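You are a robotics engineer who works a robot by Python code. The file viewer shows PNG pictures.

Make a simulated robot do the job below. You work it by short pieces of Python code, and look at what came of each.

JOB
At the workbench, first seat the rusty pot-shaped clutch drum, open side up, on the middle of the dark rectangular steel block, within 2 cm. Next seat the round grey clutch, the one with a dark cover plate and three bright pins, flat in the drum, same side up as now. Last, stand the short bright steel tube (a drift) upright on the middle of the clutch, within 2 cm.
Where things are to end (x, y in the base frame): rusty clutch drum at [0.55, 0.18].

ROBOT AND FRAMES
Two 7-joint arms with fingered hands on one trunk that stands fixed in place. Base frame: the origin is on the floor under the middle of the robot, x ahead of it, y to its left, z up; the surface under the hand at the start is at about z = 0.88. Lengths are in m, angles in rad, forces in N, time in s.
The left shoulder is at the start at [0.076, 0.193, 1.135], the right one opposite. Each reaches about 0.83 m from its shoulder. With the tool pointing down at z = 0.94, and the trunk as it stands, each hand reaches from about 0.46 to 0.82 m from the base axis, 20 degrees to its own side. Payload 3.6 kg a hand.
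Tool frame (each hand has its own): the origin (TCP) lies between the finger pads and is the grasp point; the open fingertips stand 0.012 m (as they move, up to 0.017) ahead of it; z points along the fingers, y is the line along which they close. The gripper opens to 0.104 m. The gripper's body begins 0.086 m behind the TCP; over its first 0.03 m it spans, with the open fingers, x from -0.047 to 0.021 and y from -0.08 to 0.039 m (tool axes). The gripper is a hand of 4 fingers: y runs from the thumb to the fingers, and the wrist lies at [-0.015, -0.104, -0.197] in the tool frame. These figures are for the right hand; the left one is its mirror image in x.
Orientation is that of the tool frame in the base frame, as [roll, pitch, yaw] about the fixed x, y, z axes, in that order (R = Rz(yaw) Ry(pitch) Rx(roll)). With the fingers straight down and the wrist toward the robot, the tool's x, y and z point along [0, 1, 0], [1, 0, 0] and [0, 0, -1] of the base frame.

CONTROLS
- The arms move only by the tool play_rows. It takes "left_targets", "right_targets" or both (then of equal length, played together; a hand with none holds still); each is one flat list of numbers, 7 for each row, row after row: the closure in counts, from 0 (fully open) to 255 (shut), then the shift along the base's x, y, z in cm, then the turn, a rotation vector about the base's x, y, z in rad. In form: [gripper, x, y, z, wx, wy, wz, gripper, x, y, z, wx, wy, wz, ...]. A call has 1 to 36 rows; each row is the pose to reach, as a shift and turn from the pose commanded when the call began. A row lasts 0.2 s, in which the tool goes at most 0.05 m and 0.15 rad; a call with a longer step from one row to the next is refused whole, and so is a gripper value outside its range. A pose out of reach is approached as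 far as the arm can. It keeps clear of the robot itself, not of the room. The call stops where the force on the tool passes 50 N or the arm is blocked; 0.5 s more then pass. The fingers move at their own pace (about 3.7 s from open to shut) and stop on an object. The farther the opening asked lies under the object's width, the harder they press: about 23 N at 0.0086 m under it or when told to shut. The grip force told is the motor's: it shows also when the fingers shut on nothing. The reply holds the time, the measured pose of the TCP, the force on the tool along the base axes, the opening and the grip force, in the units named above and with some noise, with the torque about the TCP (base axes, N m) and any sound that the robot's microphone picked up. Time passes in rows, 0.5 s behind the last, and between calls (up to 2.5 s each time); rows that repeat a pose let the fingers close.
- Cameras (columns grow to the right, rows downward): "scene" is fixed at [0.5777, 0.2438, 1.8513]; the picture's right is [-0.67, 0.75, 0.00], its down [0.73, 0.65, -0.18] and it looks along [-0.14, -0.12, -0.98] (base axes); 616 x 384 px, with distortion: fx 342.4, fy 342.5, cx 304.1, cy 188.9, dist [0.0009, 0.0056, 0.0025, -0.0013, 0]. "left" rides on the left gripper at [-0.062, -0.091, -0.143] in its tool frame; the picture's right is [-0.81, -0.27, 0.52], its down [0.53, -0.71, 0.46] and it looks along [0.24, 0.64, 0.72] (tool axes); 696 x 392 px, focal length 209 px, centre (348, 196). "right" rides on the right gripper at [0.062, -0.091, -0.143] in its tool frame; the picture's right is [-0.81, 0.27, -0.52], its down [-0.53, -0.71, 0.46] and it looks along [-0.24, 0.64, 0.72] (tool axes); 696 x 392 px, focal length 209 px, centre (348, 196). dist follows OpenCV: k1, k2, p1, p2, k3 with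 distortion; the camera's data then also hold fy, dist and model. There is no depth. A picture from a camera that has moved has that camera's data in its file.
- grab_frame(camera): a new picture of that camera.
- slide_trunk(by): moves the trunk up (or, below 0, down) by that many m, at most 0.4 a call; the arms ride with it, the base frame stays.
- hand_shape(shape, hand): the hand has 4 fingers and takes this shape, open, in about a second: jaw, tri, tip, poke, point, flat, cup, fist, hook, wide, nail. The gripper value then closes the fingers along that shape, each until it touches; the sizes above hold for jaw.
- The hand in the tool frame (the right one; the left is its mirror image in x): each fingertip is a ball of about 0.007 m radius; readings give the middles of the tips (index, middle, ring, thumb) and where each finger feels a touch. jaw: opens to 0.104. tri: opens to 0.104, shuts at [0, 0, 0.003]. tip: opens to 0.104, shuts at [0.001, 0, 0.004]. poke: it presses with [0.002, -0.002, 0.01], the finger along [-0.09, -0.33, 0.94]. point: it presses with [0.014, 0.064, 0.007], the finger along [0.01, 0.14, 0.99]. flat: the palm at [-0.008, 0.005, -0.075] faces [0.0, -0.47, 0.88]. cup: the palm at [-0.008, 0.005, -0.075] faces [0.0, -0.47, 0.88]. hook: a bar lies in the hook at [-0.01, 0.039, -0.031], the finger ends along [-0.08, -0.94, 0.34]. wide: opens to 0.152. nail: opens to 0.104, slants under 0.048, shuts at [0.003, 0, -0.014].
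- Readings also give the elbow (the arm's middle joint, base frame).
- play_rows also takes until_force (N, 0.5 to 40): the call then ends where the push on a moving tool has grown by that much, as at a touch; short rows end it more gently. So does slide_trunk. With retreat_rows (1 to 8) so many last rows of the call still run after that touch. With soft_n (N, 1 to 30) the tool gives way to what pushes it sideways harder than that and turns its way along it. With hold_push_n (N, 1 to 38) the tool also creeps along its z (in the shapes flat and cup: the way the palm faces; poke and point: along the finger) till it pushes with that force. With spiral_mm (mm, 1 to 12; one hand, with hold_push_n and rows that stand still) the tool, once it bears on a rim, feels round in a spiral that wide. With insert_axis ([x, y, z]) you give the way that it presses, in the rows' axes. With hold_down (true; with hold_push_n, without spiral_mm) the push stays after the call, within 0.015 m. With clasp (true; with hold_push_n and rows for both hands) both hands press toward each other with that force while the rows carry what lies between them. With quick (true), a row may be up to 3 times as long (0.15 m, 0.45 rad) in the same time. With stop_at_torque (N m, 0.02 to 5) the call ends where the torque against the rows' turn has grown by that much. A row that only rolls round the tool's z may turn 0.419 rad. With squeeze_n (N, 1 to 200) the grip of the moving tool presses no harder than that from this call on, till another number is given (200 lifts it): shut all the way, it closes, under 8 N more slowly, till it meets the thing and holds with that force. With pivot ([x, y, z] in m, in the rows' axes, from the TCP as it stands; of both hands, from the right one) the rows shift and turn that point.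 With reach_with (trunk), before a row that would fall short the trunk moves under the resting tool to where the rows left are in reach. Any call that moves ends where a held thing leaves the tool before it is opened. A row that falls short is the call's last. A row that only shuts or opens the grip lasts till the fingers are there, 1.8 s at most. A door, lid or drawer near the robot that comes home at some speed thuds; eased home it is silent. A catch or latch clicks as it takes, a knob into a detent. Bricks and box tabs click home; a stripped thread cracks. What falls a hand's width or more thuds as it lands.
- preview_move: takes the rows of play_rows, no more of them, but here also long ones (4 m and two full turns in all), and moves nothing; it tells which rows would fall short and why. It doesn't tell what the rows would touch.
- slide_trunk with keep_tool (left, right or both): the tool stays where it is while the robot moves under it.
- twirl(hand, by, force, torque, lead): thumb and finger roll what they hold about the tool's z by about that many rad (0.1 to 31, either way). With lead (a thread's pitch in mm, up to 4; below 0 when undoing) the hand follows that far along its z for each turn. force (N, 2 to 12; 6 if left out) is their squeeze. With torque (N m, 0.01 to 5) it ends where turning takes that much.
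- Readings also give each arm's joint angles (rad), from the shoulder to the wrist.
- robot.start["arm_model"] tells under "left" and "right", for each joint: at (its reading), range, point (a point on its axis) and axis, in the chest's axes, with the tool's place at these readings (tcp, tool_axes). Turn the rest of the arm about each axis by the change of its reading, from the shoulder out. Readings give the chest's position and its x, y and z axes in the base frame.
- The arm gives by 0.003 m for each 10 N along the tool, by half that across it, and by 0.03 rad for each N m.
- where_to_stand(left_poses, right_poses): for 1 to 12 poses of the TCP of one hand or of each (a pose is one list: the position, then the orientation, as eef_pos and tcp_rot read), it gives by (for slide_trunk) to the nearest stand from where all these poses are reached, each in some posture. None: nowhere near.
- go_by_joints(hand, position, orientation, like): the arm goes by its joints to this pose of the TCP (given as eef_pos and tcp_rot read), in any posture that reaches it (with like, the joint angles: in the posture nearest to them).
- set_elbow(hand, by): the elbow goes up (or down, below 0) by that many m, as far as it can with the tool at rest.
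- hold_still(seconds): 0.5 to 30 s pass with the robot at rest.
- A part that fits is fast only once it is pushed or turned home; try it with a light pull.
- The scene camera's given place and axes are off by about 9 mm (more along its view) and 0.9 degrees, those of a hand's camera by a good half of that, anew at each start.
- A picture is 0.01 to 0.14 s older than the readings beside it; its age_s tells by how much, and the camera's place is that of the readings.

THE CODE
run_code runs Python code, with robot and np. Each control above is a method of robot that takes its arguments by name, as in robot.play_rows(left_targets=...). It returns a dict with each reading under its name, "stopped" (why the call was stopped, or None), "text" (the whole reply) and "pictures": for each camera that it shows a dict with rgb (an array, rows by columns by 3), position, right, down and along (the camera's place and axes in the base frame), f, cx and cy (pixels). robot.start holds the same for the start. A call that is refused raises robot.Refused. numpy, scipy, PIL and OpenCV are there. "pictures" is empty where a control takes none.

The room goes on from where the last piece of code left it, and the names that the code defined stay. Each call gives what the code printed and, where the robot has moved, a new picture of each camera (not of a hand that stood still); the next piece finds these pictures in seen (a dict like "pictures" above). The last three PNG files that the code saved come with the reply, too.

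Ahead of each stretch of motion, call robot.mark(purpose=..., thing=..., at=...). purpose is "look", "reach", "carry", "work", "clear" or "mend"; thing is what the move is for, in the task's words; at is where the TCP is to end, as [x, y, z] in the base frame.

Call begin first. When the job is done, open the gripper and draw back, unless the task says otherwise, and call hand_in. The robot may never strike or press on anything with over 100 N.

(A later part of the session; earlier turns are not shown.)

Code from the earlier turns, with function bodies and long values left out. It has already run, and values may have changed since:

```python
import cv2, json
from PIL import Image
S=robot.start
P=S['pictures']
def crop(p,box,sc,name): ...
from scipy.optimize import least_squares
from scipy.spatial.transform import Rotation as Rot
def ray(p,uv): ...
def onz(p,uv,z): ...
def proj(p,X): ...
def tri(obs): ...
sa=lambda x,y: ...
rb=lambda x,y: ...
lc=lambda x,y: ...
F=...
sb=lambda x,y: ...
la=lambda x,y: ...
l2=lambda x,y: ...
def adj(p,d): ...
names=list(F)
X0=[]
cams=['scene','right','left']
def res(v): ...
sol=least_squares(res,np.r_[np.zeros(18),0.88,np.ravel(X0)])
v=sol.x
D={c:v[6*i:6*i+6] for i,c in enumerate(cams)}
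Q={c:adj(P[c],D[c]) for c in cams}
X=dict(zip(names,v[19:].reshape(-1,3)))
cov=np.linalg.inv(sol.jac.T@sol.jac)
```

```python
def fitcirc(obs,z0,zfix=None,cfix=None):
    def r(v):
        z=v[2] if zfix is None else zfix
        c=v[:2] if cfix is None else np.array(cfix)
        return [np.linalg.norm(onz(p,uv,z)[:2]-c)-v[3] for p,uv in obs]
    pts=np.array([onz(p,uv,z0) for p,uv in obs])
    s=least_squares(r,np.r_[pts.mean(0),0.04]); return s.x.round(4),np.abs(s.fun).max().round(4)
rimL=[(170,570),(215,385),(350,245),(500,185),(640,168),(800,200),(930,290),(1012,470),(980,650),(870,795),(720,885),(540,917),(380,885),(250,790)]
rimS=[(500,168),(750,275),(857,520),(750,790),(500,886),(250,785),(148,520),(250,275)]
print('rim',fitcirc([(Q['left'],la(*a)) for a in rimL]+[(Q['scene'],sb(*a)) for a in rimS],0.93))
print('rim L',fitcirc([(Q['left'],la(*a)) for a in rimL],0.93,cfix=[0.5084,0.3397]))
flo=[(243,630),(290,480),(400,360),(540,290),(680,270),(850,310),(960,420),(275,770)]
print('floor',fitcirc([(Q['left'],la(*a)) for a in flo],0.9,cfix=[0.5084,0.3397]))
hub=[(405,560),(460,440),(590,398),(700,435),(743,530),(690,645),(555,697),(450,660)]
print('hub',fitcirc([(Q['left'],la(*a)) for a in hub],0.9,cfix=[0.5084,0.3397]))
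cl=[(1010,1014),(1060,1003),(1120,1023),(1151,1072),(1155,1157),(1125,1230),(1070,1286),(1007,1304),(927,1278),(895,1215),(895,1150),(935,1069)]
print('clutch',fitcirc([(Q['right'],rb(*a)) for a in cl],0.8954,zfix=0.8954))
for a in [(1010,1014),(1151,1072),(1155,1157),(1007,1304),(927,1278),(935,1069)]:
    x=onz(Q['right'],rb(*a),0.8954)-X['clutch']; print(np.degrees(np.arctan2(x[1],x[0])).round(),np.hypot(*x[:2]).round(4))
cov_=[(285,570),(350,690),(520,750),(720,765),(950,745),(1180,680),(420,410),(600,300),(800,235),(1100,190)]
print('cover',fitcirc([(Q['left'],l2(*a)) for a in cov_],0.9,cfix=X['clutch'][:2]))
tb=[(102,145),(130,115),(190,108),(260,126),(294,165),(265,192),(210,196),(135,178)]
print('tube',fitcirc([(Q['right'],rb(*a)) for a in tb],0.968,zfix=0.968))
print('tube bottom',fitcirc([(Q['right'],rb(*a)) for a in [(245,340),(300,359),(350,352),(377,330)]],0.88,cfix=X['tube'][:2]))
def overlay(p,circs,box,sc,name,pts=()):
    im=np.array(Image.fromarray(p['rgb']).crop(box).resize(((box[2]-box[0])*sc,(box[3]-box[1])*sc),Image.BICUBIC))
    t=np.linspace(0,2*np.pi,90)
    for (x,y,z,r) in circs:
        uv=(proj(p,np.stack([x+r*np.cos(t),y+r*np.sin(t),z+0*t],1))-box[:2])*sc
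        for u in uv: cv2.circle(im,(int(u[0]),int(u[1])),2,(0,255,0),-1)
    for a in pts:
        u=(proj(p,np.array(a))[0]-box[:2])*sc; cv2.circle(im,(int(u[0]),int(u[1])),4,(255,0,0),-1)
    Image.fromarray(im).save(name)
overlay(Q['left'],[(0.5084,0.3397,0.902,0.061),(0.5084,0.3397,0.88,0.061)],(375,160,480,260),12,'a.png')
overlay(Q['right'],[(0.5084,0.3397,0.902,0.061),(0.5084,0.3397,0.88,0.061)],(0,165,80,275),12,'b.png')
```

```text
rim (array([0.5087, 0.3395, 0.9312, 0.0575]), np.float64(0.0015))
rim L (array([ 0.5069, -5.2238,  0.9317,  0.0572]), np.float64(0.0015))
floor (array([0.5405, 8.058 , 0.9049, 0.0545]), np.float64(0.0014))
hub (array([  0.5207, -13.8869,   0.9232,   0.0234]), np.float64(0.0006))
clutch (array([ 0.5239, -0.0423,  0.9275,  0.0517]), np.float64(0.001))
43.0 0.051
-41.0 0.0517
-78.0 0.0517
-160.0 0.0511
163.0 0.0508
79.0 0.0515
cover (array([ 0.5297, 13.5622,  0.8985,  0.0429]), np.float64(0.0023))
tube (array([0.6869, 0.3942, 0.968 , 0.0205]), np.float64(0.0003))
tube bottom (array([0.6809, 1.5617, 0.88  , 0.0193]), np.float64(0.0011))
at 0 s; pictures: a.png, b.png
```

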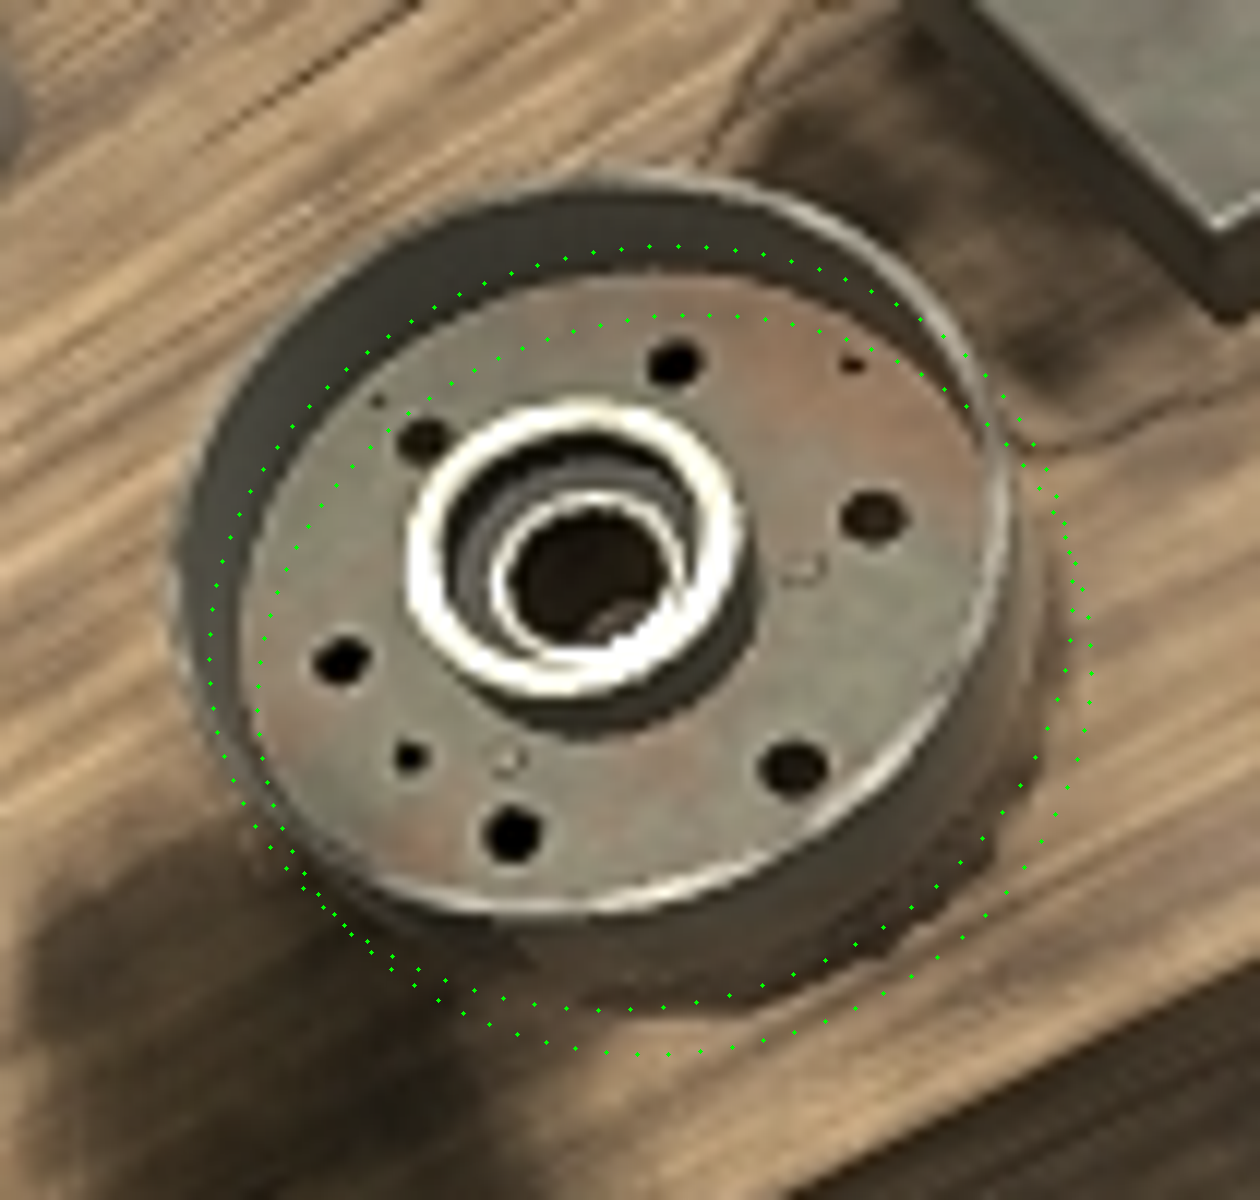

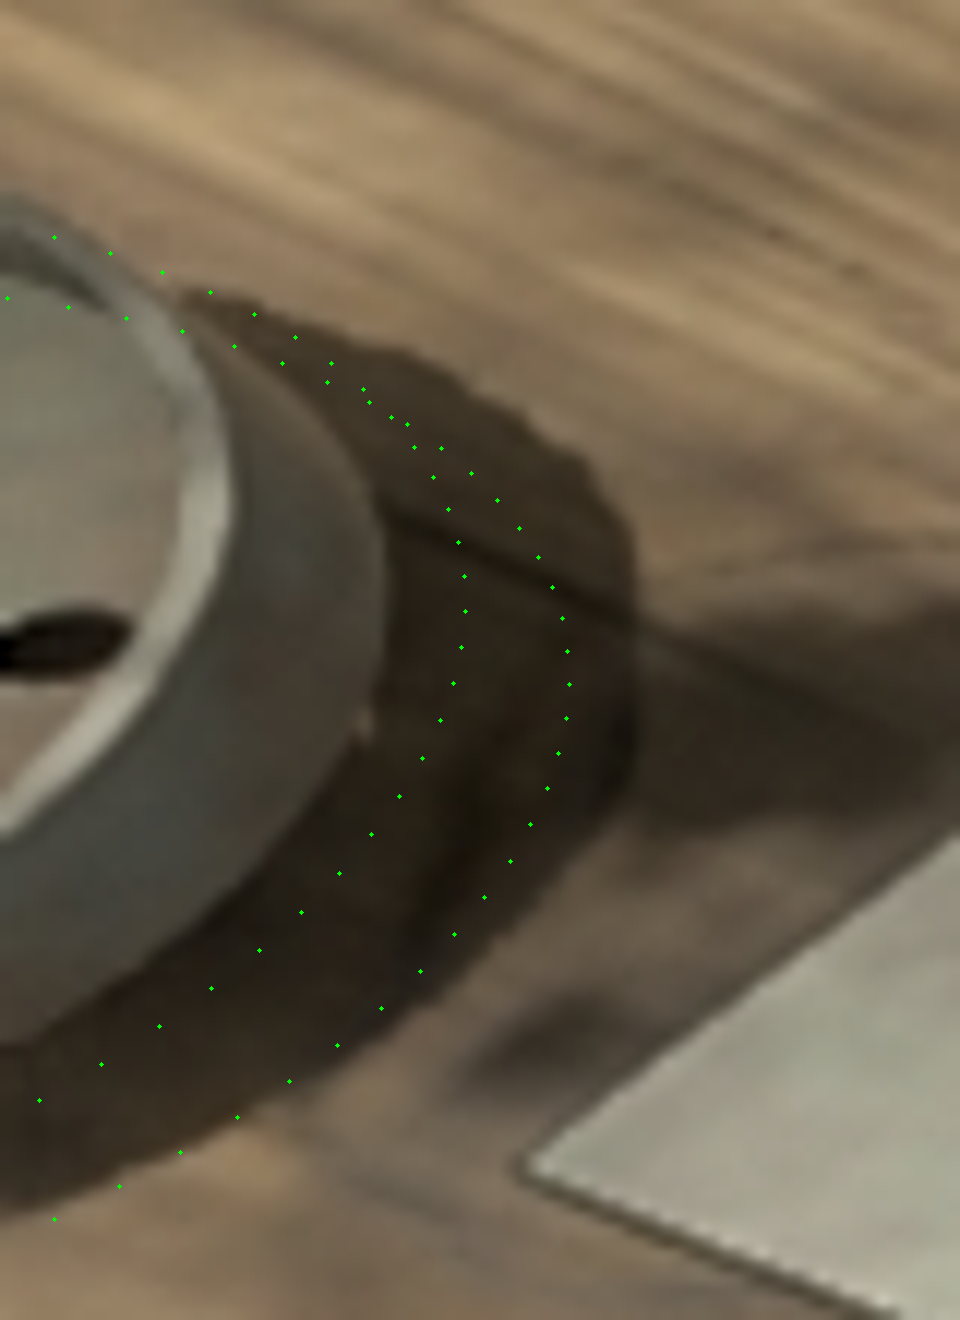

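```python
from scipy.interpolate import CubicSpline, PchipInterpolator
R0=Rot.from_matrix(np.array([[0,1,0],[1,0,0],[0,0,-1]]).T)
def Ryaw(deg): return Rot.from_euler('z',deg,degrees=True)*R0
cmd={h:[np.array(S[h+'_eef_pos'],float),Rot.from_euler('xyz',S[h+'_tcp_rot']),0] for h in ('left','right')}
last=S
def bez(pts,n=200):
    from math import comb
    pts=np.array(pts,float); t=np.linspace(0,1,n)[:,None]; m=len(pts)-1
    return sum(comb(m,i)*t**i*(1-t)**(m-i)*pts[i] for i in range(m+1))
def mkrows(h,ctrl,R=None,g=None,n=None,v=0.035):
    p0,Ra,g0=cmd[h]; R=Ra if R is None else R; g=g0 if g is None else g
    C=bez([p0]+list(ctrl)); s=np.r_[0,np.cumsum(np.linalg.norm(np.diff(C,axis=0),axis=1))]
    w=(R*Ra.inv()).as_rotvec()
    if n is None: n=int(max(2,np.ceil(1.5*s[-1]/v),np.ceil(1.5*np.linalg.norm(w)/0.12)))
    rows=[]
    for i in range(1,n+1):
        u=i/n; u=3*u*u-2*u**3
        p=np.array([np.interp(u*s[-1],s,C[:,k]) for k in range(3)]) if s[-1]>1e-9 else p0
        rows.append([g0+(g-g0)*i/n,*((p-p0)*100),*(w*u)])
    return np.array(rows),[C[-1],R,g]
def show(r,h):
    print('stopped:',r['stopped'])
    print('\n'.join(l for l in r['text'].split('\n') if not l.startswith('right_' if h=='left' else 'left_') and not l.startswith('chest') and not l.startswith('trunk')))
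def move(h,ctrl,R=None,g=None,n=None,v=0.035,**kw):
    global last
    rows,end=mkrows(h,ctrl,R,g,n,v)
    r=robot.play_rows(**{h+'_targets':[float(x) for x in rows.ravel()]},**kw)
    cmd[h]=end
    if r['stopped']: cmd[h][0]=np.array(r[h+'_eef_pos'],float)
    last=r; show(r,h); return r
def prev(h,ctrl,R=None):
    rows,end=mkrows(h,ctrl,R)
    print(robot.preview_move(**{h+'_targets':[float(x) for x in rows.ravel()]})['text'])
def prevpts(h,L):
    p0,Ra,g0=cmd[h]; rows=[]
    for p,R in L: rows+=[0,*((np.array(p)-p0)*100),*(R*Ra.inv()).as_rotvec()]
    print(robot.preview_move(**{h+'_targets':[float(x) for x in rows]})['text'])
prevpts('left',[((0.5085,0.345,0.99),R0),((0.5085,0.345,0.915),R0),((0.5085,0.345,0.98),R0),((0.551,0.185,0.98),R0),((0.551,0.185,0.94),R0),((0.551,0.185,1.05),R0),((0.686,0.395,1.05),R0),((0.686,0.395,0.94),R0),((0.686,0.395,1.07),R0),((0.551,0.185,1.07),R0),((0.551,0.185,1.01),R0)])
prevpts('right',[((0.524,-0.04,0.98),Ryaw(30)),((0.524,-0.04,0.893),Ryaw(30)),((0.524,-0.04,1.0),Ryaw(30)),((0.551,0.18,1.0),Ryaw(30)),((0.551,0.18,0.96),Ryaw(30))])
crop(P['right'],(290,130,450,335),6,'a.png')
crop(P['left'],(250,130,410,335),6,'b.png')
```

```text
every row is in reach
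left fingertips at the last pose, as now bent (base frame): [[0.609, 0.179, 1.007], [0.61, 0.196, 1.006], [0.61, 0.213, 1.01], [0.492, 0.185, 1.008]]
every row is in reach
right fingertips at the last pose, as now bent (base frame): [[0.597, 0.215, 0.958], [0.607, 0.201, 0.957], [0.615, 0.186, 0.961], [0.499, 0.151, 0.959]]
at 0 s; pictures: scene, a.png, b.png
```

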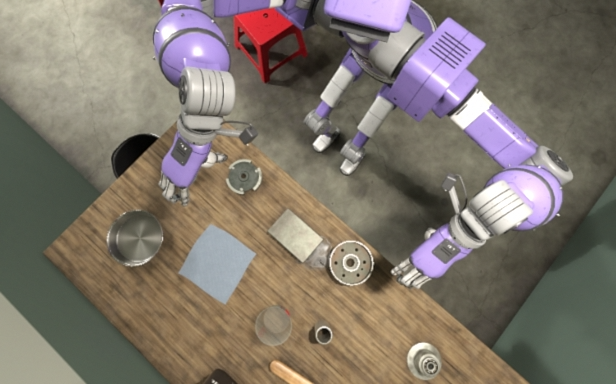

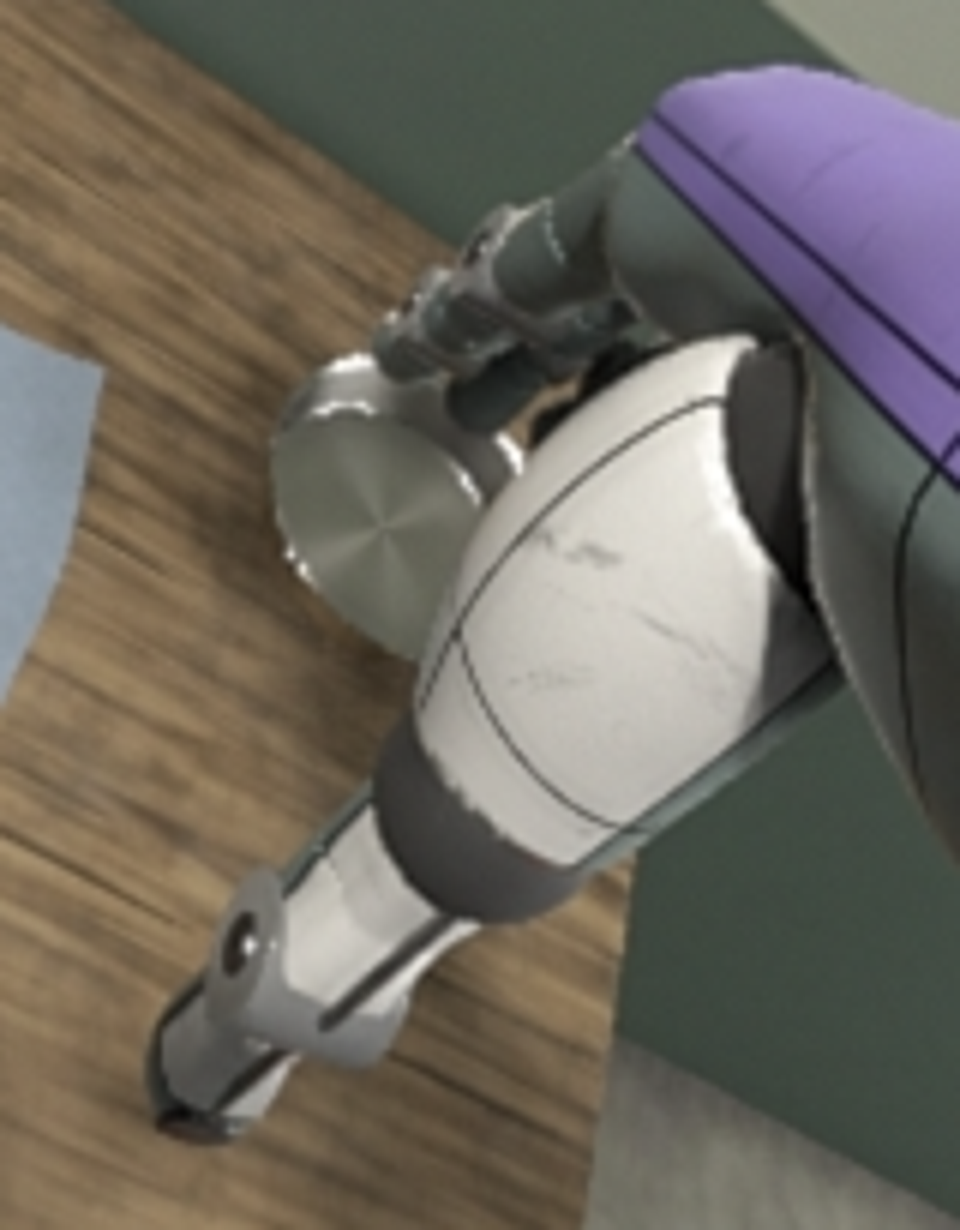

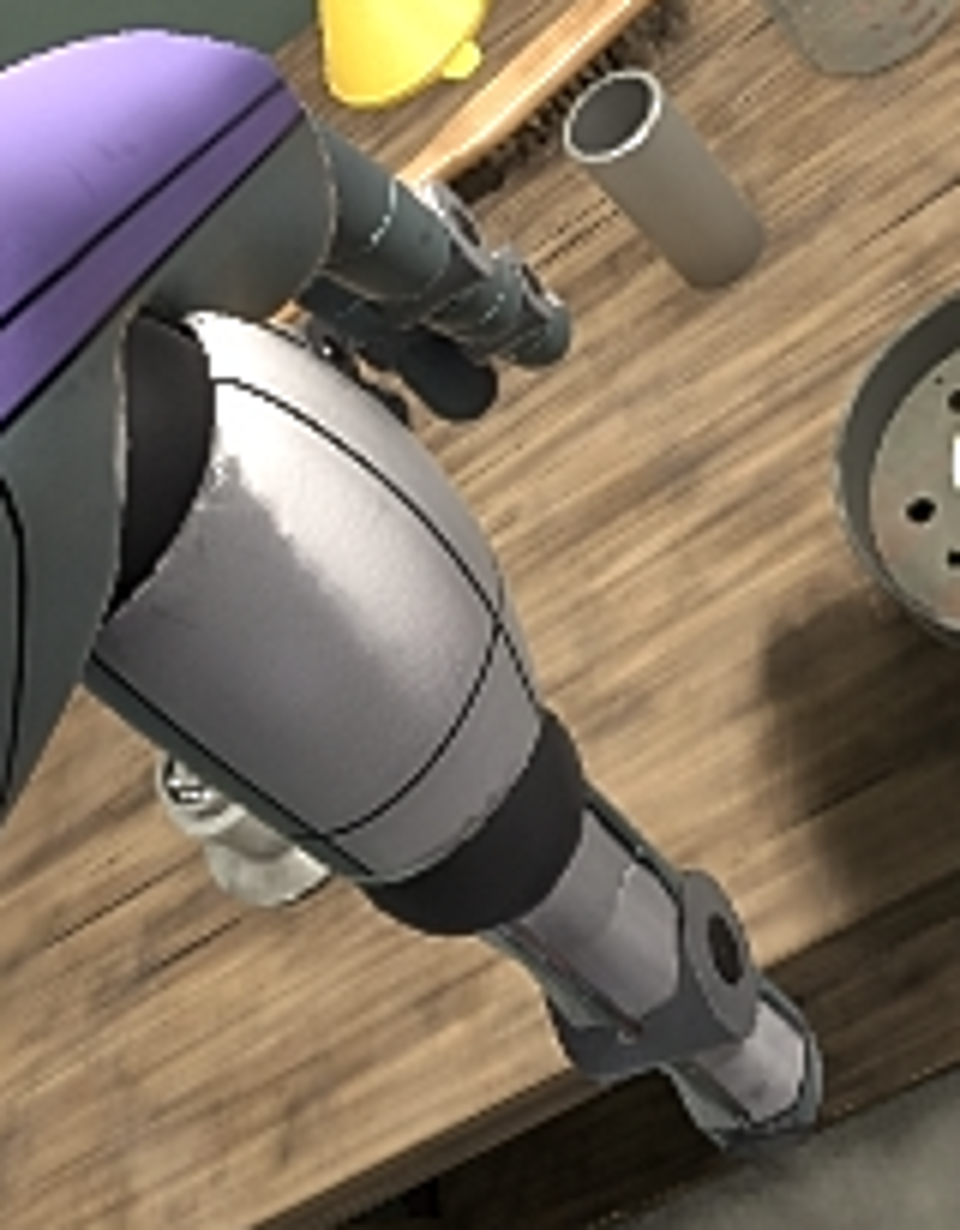

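```python
robot.mark(purpose="reach",thing="rusty clutch drum",at=[0.5085,0.345,0.916])
r=robot.hand_shape(shape='wide',hand='left'); show(r,'left')
r=move('left',[(0.5085,0.345,1.07),(0.5085,0.345,0.965)],R=R0)
```

```text
stopped: None
time: 0.9
left_eef_pos: [0.4152, 0.4084, 1.1122]
left_tcp_rot: [-3.141, 0.001, 1.572]
left_contact_force: [-1.1, -0.2, 0.1]
left_moment: [-0.02, 0.05, 0.0]
left_finger_gap: 0.1492
left_gripper_force: 0.1
left_shape: wide
left_fingertips: [[-0.0056, 0.0817, -0.0134], [0.011, 0.0802, -0.0115], [0.028, 0.0801, -0.013], [0.0004, -0.0839, -0.0137]]
left_joint angles: [0.639, 1.485, 0.59, 2.007, 1.524, -1.646, 0.389]
left_elbow: [0.1009, 0.5047, 1.126]
stopped: None
time: 3.1
left_eef_pos: [0.5076, 0.3435, 0.9657]
left_tcp_rot: [-3.141, 0.001, 1.57]
left_contact_force: [0.6, 0.1, 0.2]
left_moment: [-0.01, 0.0, -0.01]
left_finger_gap: 0.1518
left_gripper_force: 0.1
left_shape: wide
left_fingertips: [[-0.0069, 0.083, -0.014], [0.0108, 0.0835, -0.0141], [0.0272, 0.0841, -0.0163], [-0.0003, -0.0846, -0.0148]]
left_joint angles: [0.075, 1.899, 0.367, 2.025, 1.34, -0.829, 0.78]
left_elbow: [0.1479, 0.4865, 1.2202]
left joints allow a turn about the tool's z of: [3.316, -2.618]
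at 3 s; pictures: scene, left
```

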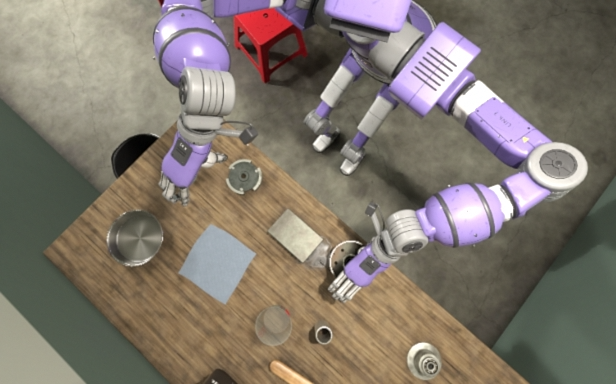

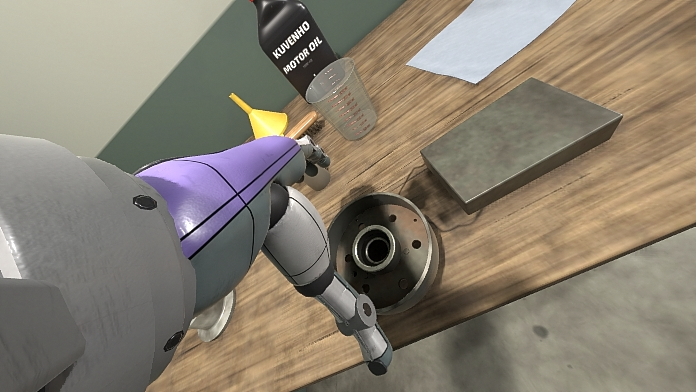

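```python
L1=seen['left']; q=adj(L1,D['left'])
overlay(q,[(0.5085,0.3396,0.9312,0.0573),(0.5085,0.3396,0.9225,0.0234)],(300,170,470,385),6,'a.png',[X[k] for k in ['h1','h2','h3','h4','h5','h6','s2']])
overlay(q,[],(390,50,640,230),6,'b.png',[X[k] for k in ['A','B','C','D','Ab','Bb','cl2','cl3']])
```

```text
at 3 s; pictures: a.png, b.png
```

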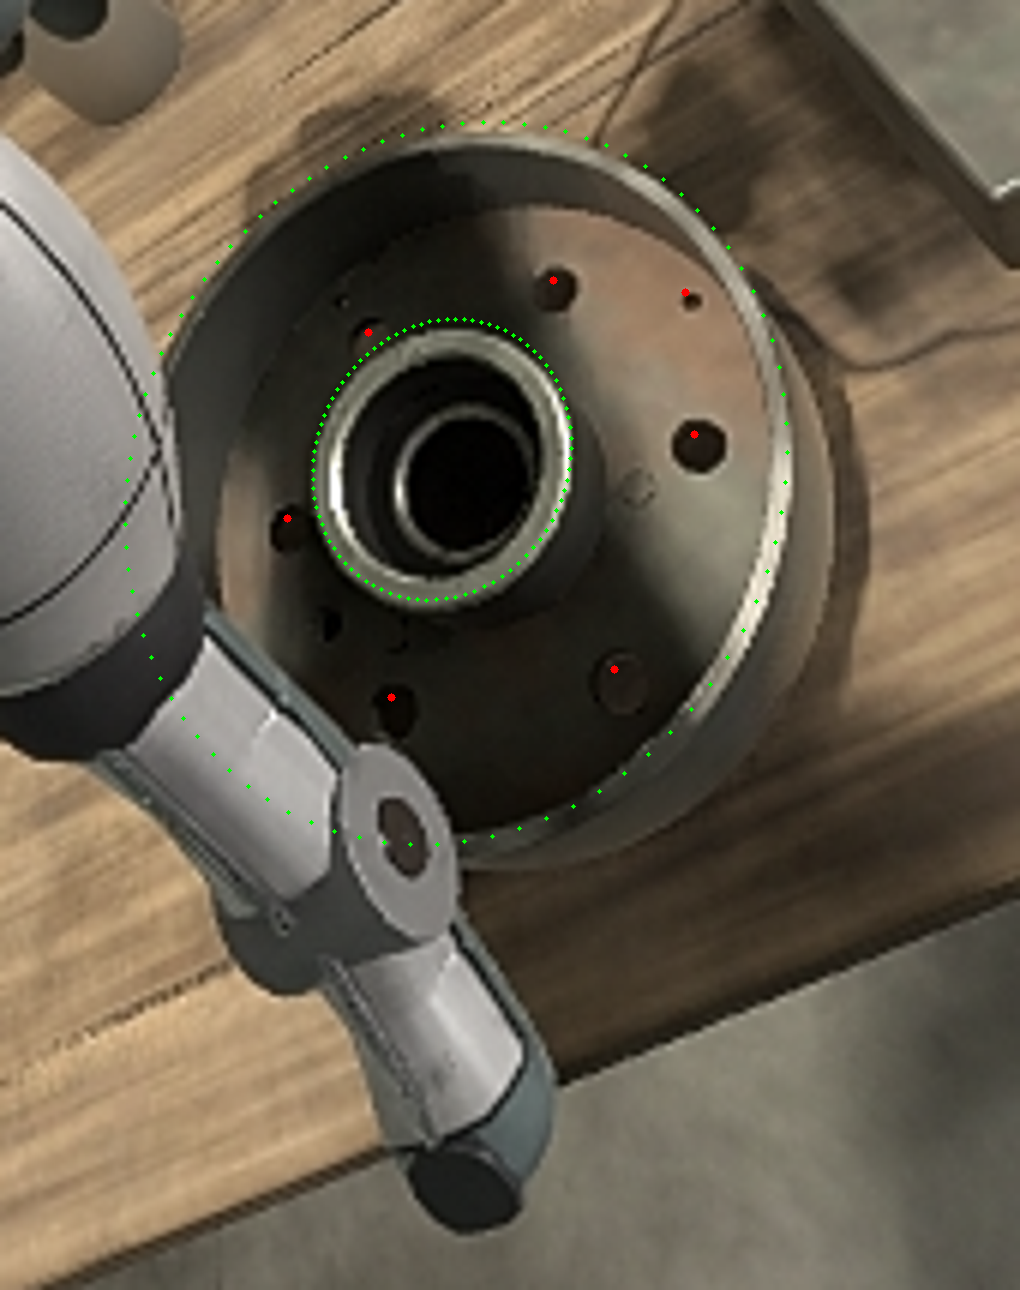

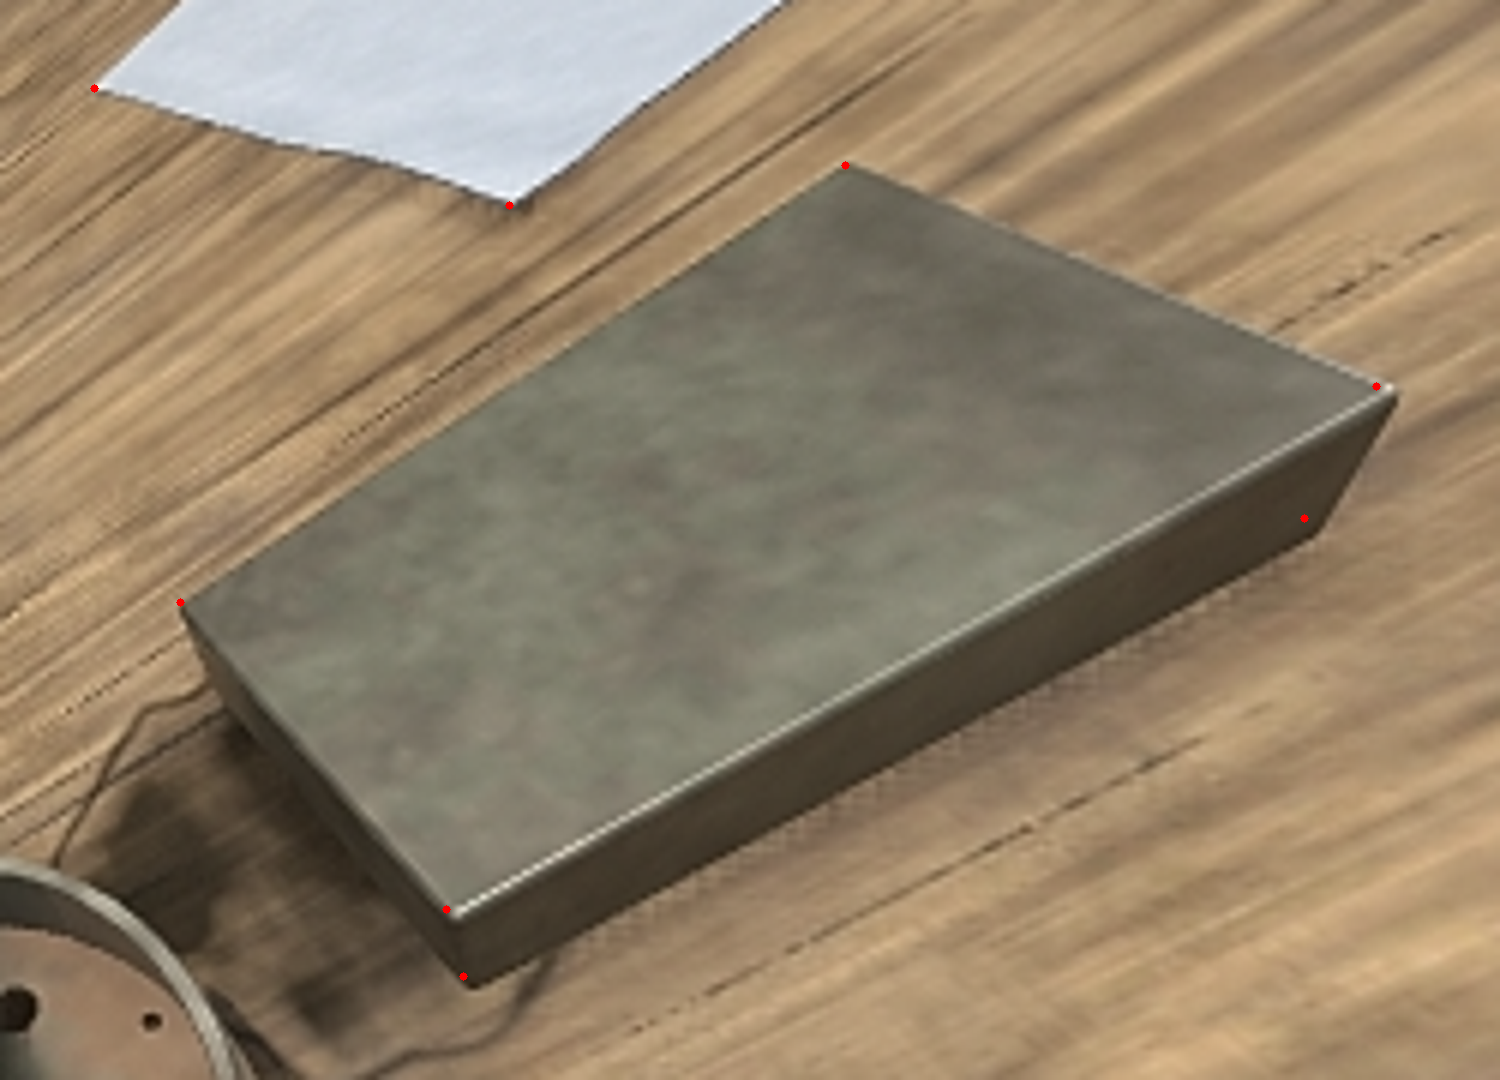

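```python
PIC={'scene':('scene',P['scene']),'right':('right',P['right']),'left':('left',P['left']),'L1':('left',L1)}
fa=lambda x,y:(300+x/6,170+y/6); fb=lambda x,y:(390+x/6,50+y/6)
for k,a in dict(h1=(699,446),h2=(620,683),h3=(394,709),h4=(291,528),h6=(555,289),s2=(692,300),hub=(445,463)).items(): F[k]['L1']=fa(*a)
for k,a in dict(A=(1397,390),B=(454,917),C=(179,604),D=(848,162),Ab=(1318,535),Bb=(472,991),cl2=(512,207),cl3=(93,89)).items(): F[k]['L1']=fb(*a)
groups=[['A','B','C','D'],['h1','h2','h3','h4','h5','h6','s1','s2'],['pin1','pin2'],['sh1','sh2']]
def bundle():
    global D,X,Q,zt
    names=list(F); pics=list(PIC); np_=len(pics)
    X0=[X[k] if k in X else tri([(adj(PIC[c][1],D[PIC[c][0]]),uv) for c,uv in F[k].items()])[0] for k in names]
    def un(v):
        D={c:v[6*i:6*i+6] for i,c in enumerate(cams)}; E=v[19:19+6*np_].reshape(-1,6)
        Q={n:adj(PIC[n][1],D[PIC[n][0]]+E[i]*(PIC[n][0]!='scene')) for i,n in enumerate(pics)}
        return D,E,Q,v[18],dict(zip(names,v[19+6*np_:].reshape(-1,3)))
    def res(v):
        D,E,Q,zt,X=un(v); r=[]
        for k in names:
            for c,uv in F[k].items(): r+=list((proj(Q[c],X[k])[0]-uv)/0.4)
        for c in cams:
            s=1 if c=='scene' else .55
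            r+=list(D[c][:3]/(0.006*s))+list(D[c][3:]/(0.01*s))
        r+=list((E[:,:3]/0.0004).ravel())+list((E[:,3:]/0.0015).ravel())
        for g in groups:
            z=np.array([X[k][2] for k in g]); r+=list((z-z.mean())/0.0003)
        for k in ['cl1','cl2','cl3']: r.append((X[k][2]-zt-0.001)/0.001)
        for k in ['A','B','sh1','sh2']: r+=list((X[k][:2]-X[k+'b'][:2])/0.0003)
        for k in ['Ab','Bb']: r.append((X[k][2]-zt)/0.0005)
        r.append((zt-0.88)/0.004)
        c=(X['A']+X['B']+X['C']+X['D'])/4
        r+=list((c[:2]-[0.55,0.18])/0.004)
        return np.array(r)
    s=least_squares(res,np.r_[np.ravel([D[c] for c in cams]),0.88,np.zeros(6*np_),np.ravel(X0)],x_scale=0.01)
    D,E,Q,zt,X=un(s.x); print(s.cost,zt,{c:d.round(4) for c,d in D.items()})
    for k in names: print(k,X[k].round(4),max(np.abs(proj(Q[c],X[k])[0]-uv).max() for c,uv in F[k].items()).round(1))
    print('block',(X['A']+X['B']+X['C']+X['D'])/4,'drum',np.mean([X['h%d'%i] for i in range(1,7)],0))
bundle()
```

```text
34.28675433581059 0.8804254780537077 {'scene': array([-0.0016, -0.0056,  0.0043,  0.0111, -0.003 ,  0.0089]), 'right': array([-0.0015, -0.0025, -0.0029,  0.0007, -0.0012, -0.0019]), 'left': array([ 0.0016, -0.0013,  0.0022, -0.0022,  0.0007,  0.0053])}
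A [0.5078 0.1154 0.9085] 0.8
B [0.5077 0.2441 0.9085] 0.6
C [0.5914 0.2442 0.9086] 0.7
D [0.5914 0.1153 0.9085] 0.8
cl1 [ 0.6824 -0.0209  0.8815] 0.8
cl2 [0.659  0.1308 0.882 ] 0.2
cl3 [0.811  0.1593 0.8811] 0.4
tube [0.6838 0.3933 0.9694] 0.5
clutch [ 0.5218 -0.0407  0.9035] 0.3
hub [0.5073 0.3378 0.9229] 0.6
pin1 [ 0.5535 -0.0187  0.9037] 0.4
pin2 [ 0.4868 -0.0234  0.9037] 0.4
h1 [0.4959 0.302  0.9077] 0.1
h2 [0.4697 0.33   0.9077] 0.1
h3 [0.4814 0.3665 0.9077] 0.0
h4 [0.5187 0.3748 0.9077] 0.2
h5 [0.5445 0.3469 0.9077] 0.0
h6 [0.5334 0.3105 0.9077] 0.1
s1 [0.4996 0.3735 0.9077] 0.1
s2 [0.5183 0.2911 0.9077] 0.3
sh1 [ 0.5591 -0.0064  0.8972] 0.5
sh2 [0.5311 0.0095 0.8972] 0.3
sh1b [ 0.5591 -0.0064  0.88  ] 0.0
sh2b [0.531  0.0094 0.8806] 0.2
Ab [0.5075 0.1152 0.8805] 0.7
Bb [0.5077 0.2443 0.8803] 0.5
block [0.54958072 0.17975248 0.90851486] drum [0.5072796  0.33845101 0.90772491]
at 3 s; pictures: none, as the robot has not moved
```

```python
robot.mark(purpose="reach",thing="rusty clutch drum",at=[0.5078,0.3335,0.917])
r=move('left',[(0.5078,0.3335,0.95),(0.5078,0.3335,0.917)],g=25,n=5)
r=move('left',[cmd['left'][0]],g=110,n=5,squeeze_n=20)
```

```text
stopped: None
time: 4.6
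left_eef_pos: [0.5078, 0.3339, 0.9178]
left_tcp_rot: [-3.141, 0.001, 1.57]
left_contact_force: [-1.0, -0.6, 0.8]
left_moment: [-0.02, 0.04, 0.02]
left_finger_gap: 0.1405
left_gripper_force: 5.1
left_shape: wide
left_fingertips: [[-0.0065, 0.0737, -0.0087], [0.0109, 0.0771, -0.0079], [0.028, 0.0755, -0.0105], [0.0005, -0.0765, -0.0089]]
left_joint angles: [-0.079, 1.929, 0.365, 2.047, 1.161, -0.726, 0.951]
left_elbow: [0.1684, 0.4774, 1.2164]
left joints allow a turn about the tool's z of: [0.349, -2.443]
stopped: None
time: 7.3
left_eef_pos: [0.5072, 0.3343, 0.9197]
left_tcp_rot: [-3.139, 0.001, 1.57]
left_contact_force: [-3.6, 0.6, 2.9]
left_mean force: [-1.52, 0.02, 1.03]
left_moment: [-0.01, 0.09, 0.04]
left_finger_gap: 0.1157
left_gripper_force: 19.6
left_shape: wide
left_fingertips: [[-0.0057, 0.0629, 0.0002], [0.0112, 0.0634, 0.0015], [0.0268, 0.0605, 0.0003], [0.0002, -0.0625, 0.0001]]
left_touch: [[-0.0078, 0.0562, -0.0169], [0.0102, 0.0577, 0.0014], [0.0264, 0.0551, -0.0008], [0.0003, -0.0561, -0.0116]]
left_joint angles: [-0.073, 1.927, 0.363, 2.047, 1.166, -0.73, 0.946]
left_elbow: [0.1667, 0.4822, 1.2174]
left joints allow a turn about the tool's z of: [0.349, -2.443]
at 7 s; pictures: scene, left
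```

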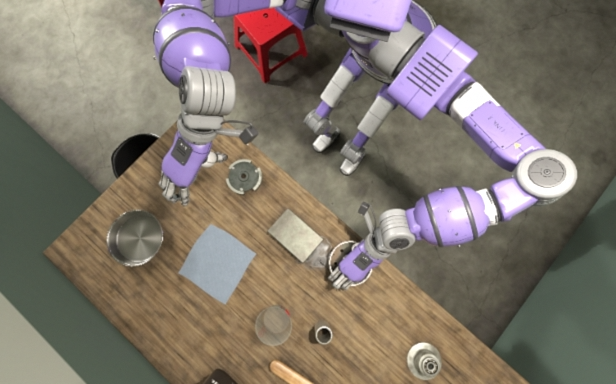

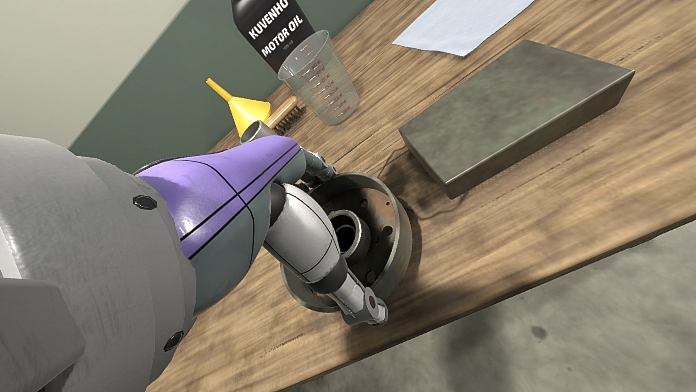

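```python
L2=seen['left']; q=adj(L2,D['left']); rG=last
overlay(q,[(0.5073,0.3384,0.9325,0.057),(0.5073,0.3384,0.9235,0.0234)],(270,140,430,340),6,'a.png',[X[k] for k in ['h1','h2','h3','h4','h5','h6','s2']])
```

```text
at 7 s; pictures: a.png
```

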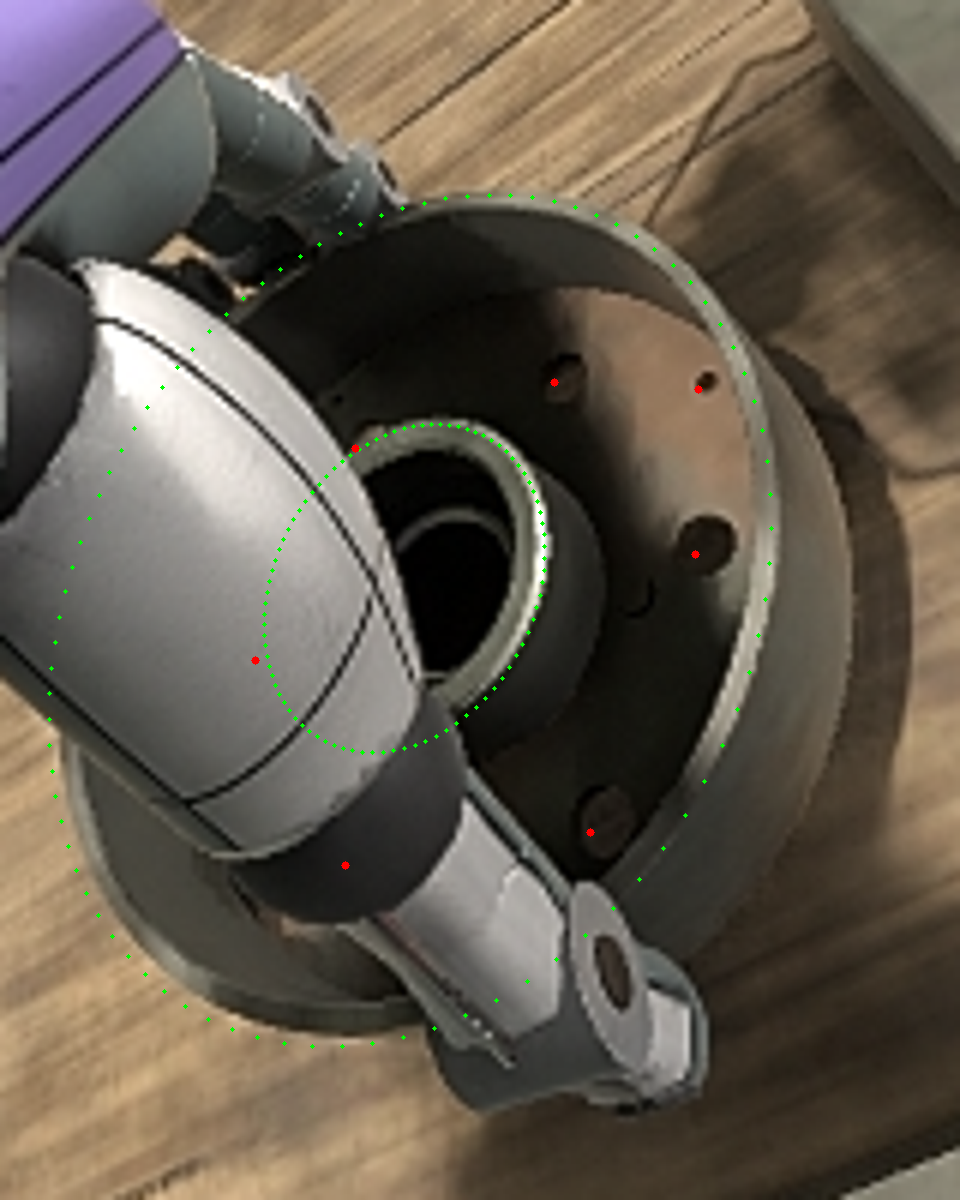

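```python
robot.mark(purpose="carry",thing="rusty clutch drum",at=[0.550,0.176,0.946])
r=move('left',[(0.5078,0.3335,0.968)],n=4)
if not r['stopped'] and r['left_finger_gap']>0.108 and r['left_gripper_force']>12:
    r=move('left',[(0.515,0.31,0.985),(0.545,0.195,0.985),(0.550,0.176,0.966)],n=9)
```

```text
stopped: None
time: 8.6
left_eef_pos: [0.5081, 0.3333, 0.9684]
left_tcp_rot: [-3.141, 0.003, 1.57]
left_contact_force: [0.4, -0.5, -7.2]
left_moment: [-0.03, 0.0, -0.01]
left_finger_gap: 0.1148
left_gripper_force: 20.0
left_shape: wide
left_fingertips: [[-0.0064, 0.0636, -0.0019], [0.0112, 0.0654, 0.0], [0.0282, 0.0613, -0.0007], [-0.0012, -0.0608, 0.0015]]
left_touch: [[-0.0074, 0.0584, -0.0161], [0.0105, 0.06, 0.0], [0.0271, 0.0567, -0.0009], [-0.0008, -0.0535, -0.0126]]
left_joint angles: [0.068, 1.927, 0.372, 2.046, 1.333, -0.824, 0.829]
left_elbow: [0.1555, 0.4819, 1.2284]
left joints allow a turn about the tool's z of: [3.316, -2.618]
stopped: None
time: 10.9
left_eef_pos: [0.5497, 0.1765, 0.9645]
left_tcp_rot: [-3.141, 0.003, 1.572]
left_contact_force: [1.1, -0.3, -5.6]
left_moment: [-0.07, 0.01, 0.01]
left_finger_gap: 0.1129
left_gripper_force: 19.9
left_shape: wide
left_fingertips: [[-0.0065, 0.0627, -0.0006], [0.0107, 0.0635, 0.0011], [0.0277, 0.0596, -0.0006], [0.0012, -0.0613, -0.0003]]
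left_touch: [[-0.0072, 0.0569, -0.0117], [0.01, 0.0586, 0.0005], [0.0269, 0.0563, -0.0036], [-0.0005, -0.0545, -0.0136]]
left_joint angles: [-0.33, 2.379, 0.759, 2.016, 1.225, -0.869, 1.363]
left_elbow: [0.2725, 0.3939, 1.2721]
left joints allow a turn about the tool's z of: [2.094, -1.047]
at 11 s; pictures: scene, left
```

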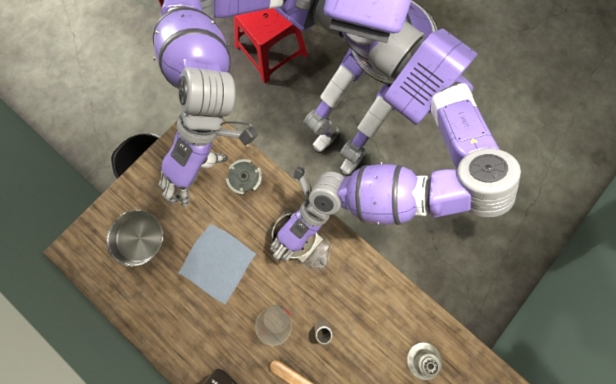

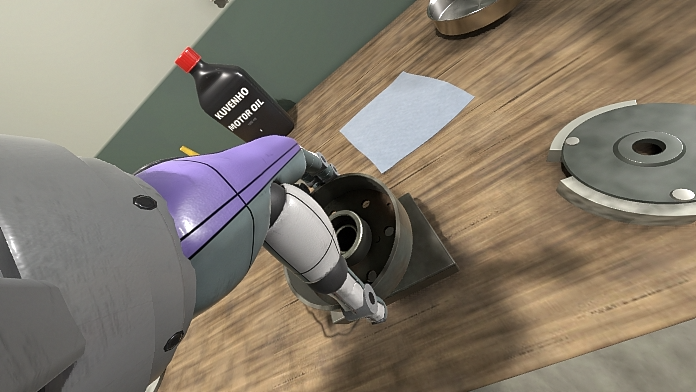

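```python
L3=seen['left']
r=move('left',[(0.550,0.176,0.943)],n=8,until_force=5)
crop(L3,(520,80,696,240),7,'a.png')
```

```text
stopped: stopped in row 7 (left hand): the force on the tool changed by as much as was asked; the commanded pose now lies on the row's line, as far along as the tool got
time: 12.9
left_eef_pos: [0.5501, 0.1761, 0.951]
left_tcp_rot: [3.135, 0.001, 1.57]
left_contact_force: [0.4, -0.2, -4.2]
left_moment: [-0.03, -0.08, 0.01]
left_finger_gap: 0.115
left_gripper_force: 20.3
left_shape: wide
left_fingertips: [[-0.007, 0.0614, 0.0008], [0.0115, 0.0626, 0.0002], [0.0269, 0.0585, 0.0008], [-0.0013, -0.0618, 0.0001]]
left_touch: [[-0.0073, 0.0558, -0.0113], [0.0096, 0.058, 0.0009], [0.0259, 0.0552, -0.0036], [0.001, -0.0556, -0.0083]]
left_joint angles: [-0.358, 2.381, 0.749, 2.023, 1.166, -0.855, 1.407]
left_elbow: [0.2766, 0.3908, 1.2684]
left joints allow a turn about the tool's z of: [0.524, -1.047]
stopped in row 7 (left hand): the force on the tool changed by as much as was asked; the commanded pose now lies on the row's line, as far along as the tool got
at 13 s; pictures: scene, left, a.png
```

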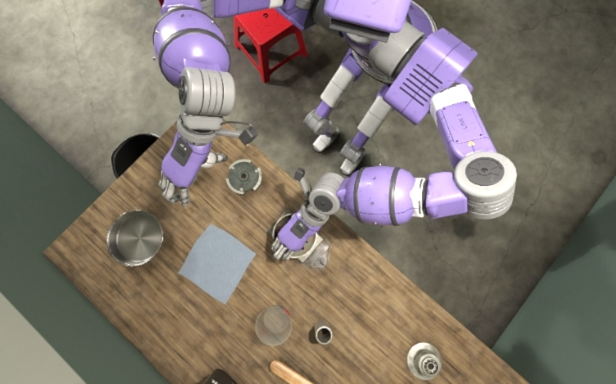

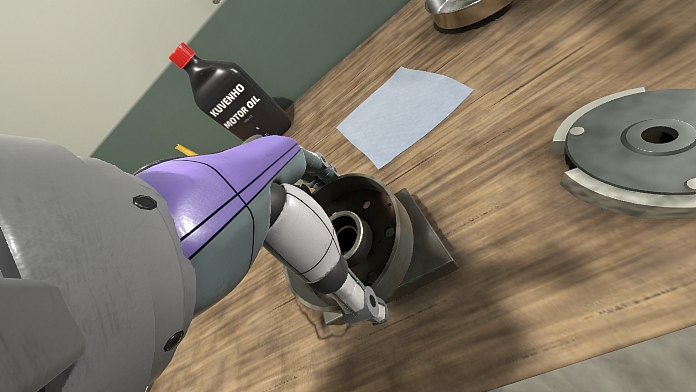

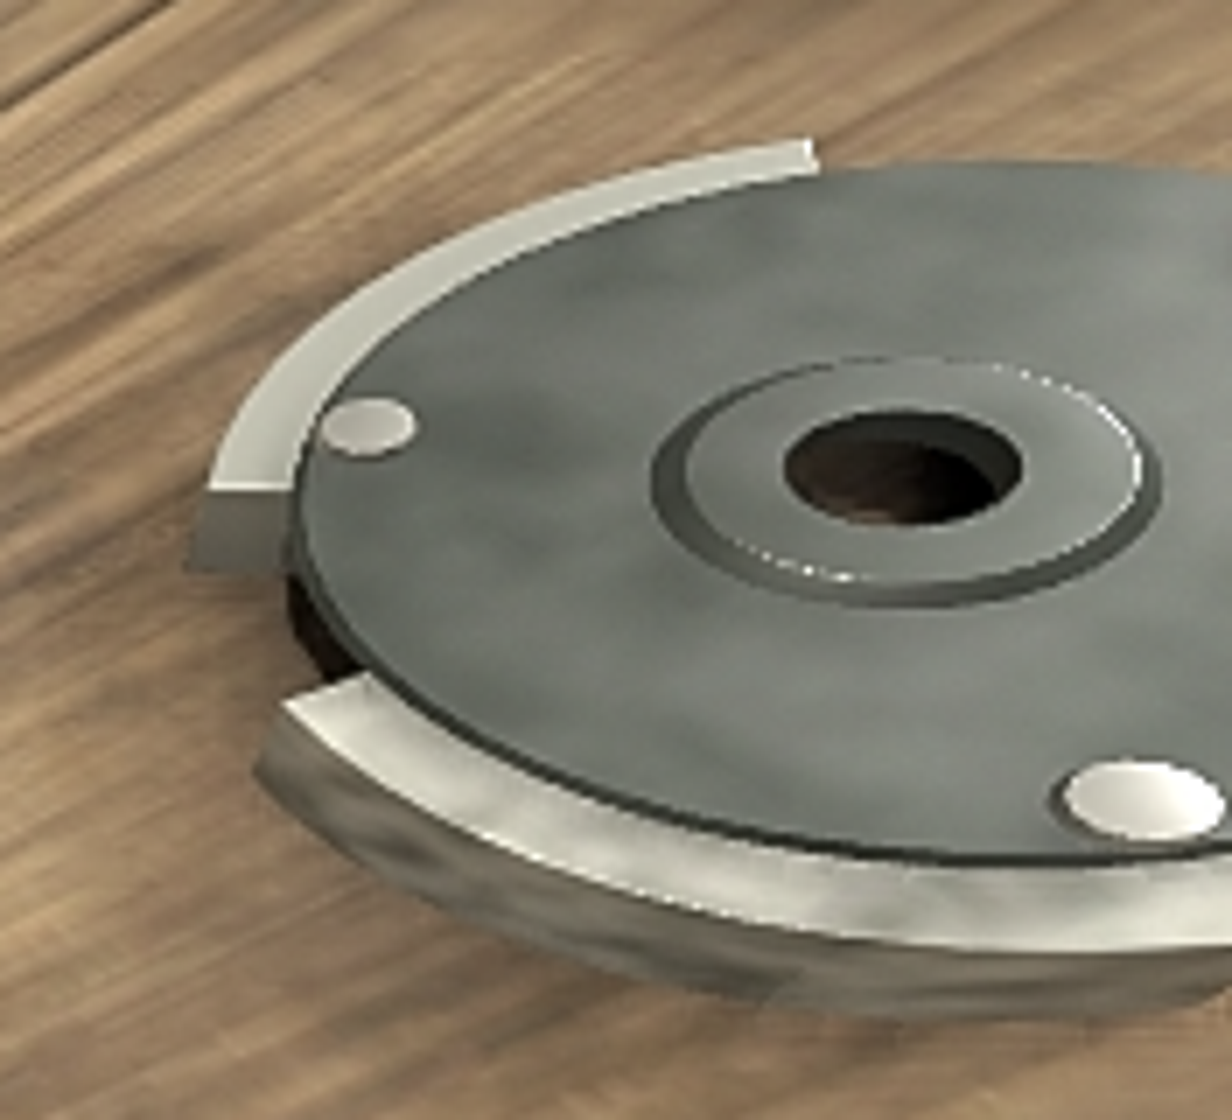

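```python
r=move('left',[cmd['left'][0]+[0,0,-0.0025]],n=2)
if r['left_contact_force'][2]>-2:
    robot.mark(purpose="clear",thing="rusty clutch drum",at=[0.550,0.176,1.02])
    r=move('left',[cmd['left'][0]],g=20,n=4)
```

```text
stopped: None
time: 13.5
left_eef_pos: [0.5512, 0.1749, 0.9526]
left_tcp_rot: [3.128, -0.002, 1.57]
left_contact_force: [0.1, -0.9, 0.1]
left_moment: [0.04, -0.16, -0.02]
left_finger_gap: 0.1152
left_gripper_force: 20.1
left_shape: wide
left_fingertips: [[-0.0068, 0.0611, 0.0013], [0.0107, 0.0619, 0.0014], [0.0271, 0.0578, 0.0007], [-0.0003, -0.0631, -0.0006]]
left_touch: [[-0.0073, 0.0545, -0.0106], [0.0098, 0.0569, 0.001], [0.0265, 0.0535, -0.0039], [0.0006, -0.0568, -0.0097]]
left_joint angles: [-0.36, 2.381, 0.749, 2.026, 1.155, -0.855, 1.414]
left_elbow: [0.2765, 0.3935, 1.2676]
left joints allow a turn about the tool's z of: [0.524, -1.047]
stopped: None
time: 16.5
left_eef_pos: [0.5495, 0.1741, 0.9512]
left_tcp_rot: [3.128, -0.002, 1.57]
left_contact_force: [0.8, -0.2, -0.5]
left_mean force: [-0.03, -0.14, -1.84]
left_moment: [-0.03, 0.0, 0.0]
left_finger_gap: 0.1405
left_gripper_force: 0.0
left_shape: wide
left_fingertips: [[-0.0078, 0.0761, -0.0088], [0.0108, 0.0769, -0.0082], [0.0271, 0.0779, -0.0119], [0.0, -0.0775, -0.01]]
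left_joint angles: [-0.358, 2.381, 0.749, 2.03, 1.157, -0.857, 1.415]
left_elbow: [0.2763, 0.3947, 1.2686]
left joints allow a turn about the tool's z of: [0.524, -1.047]
at 16 s; pictures: scene, left
```

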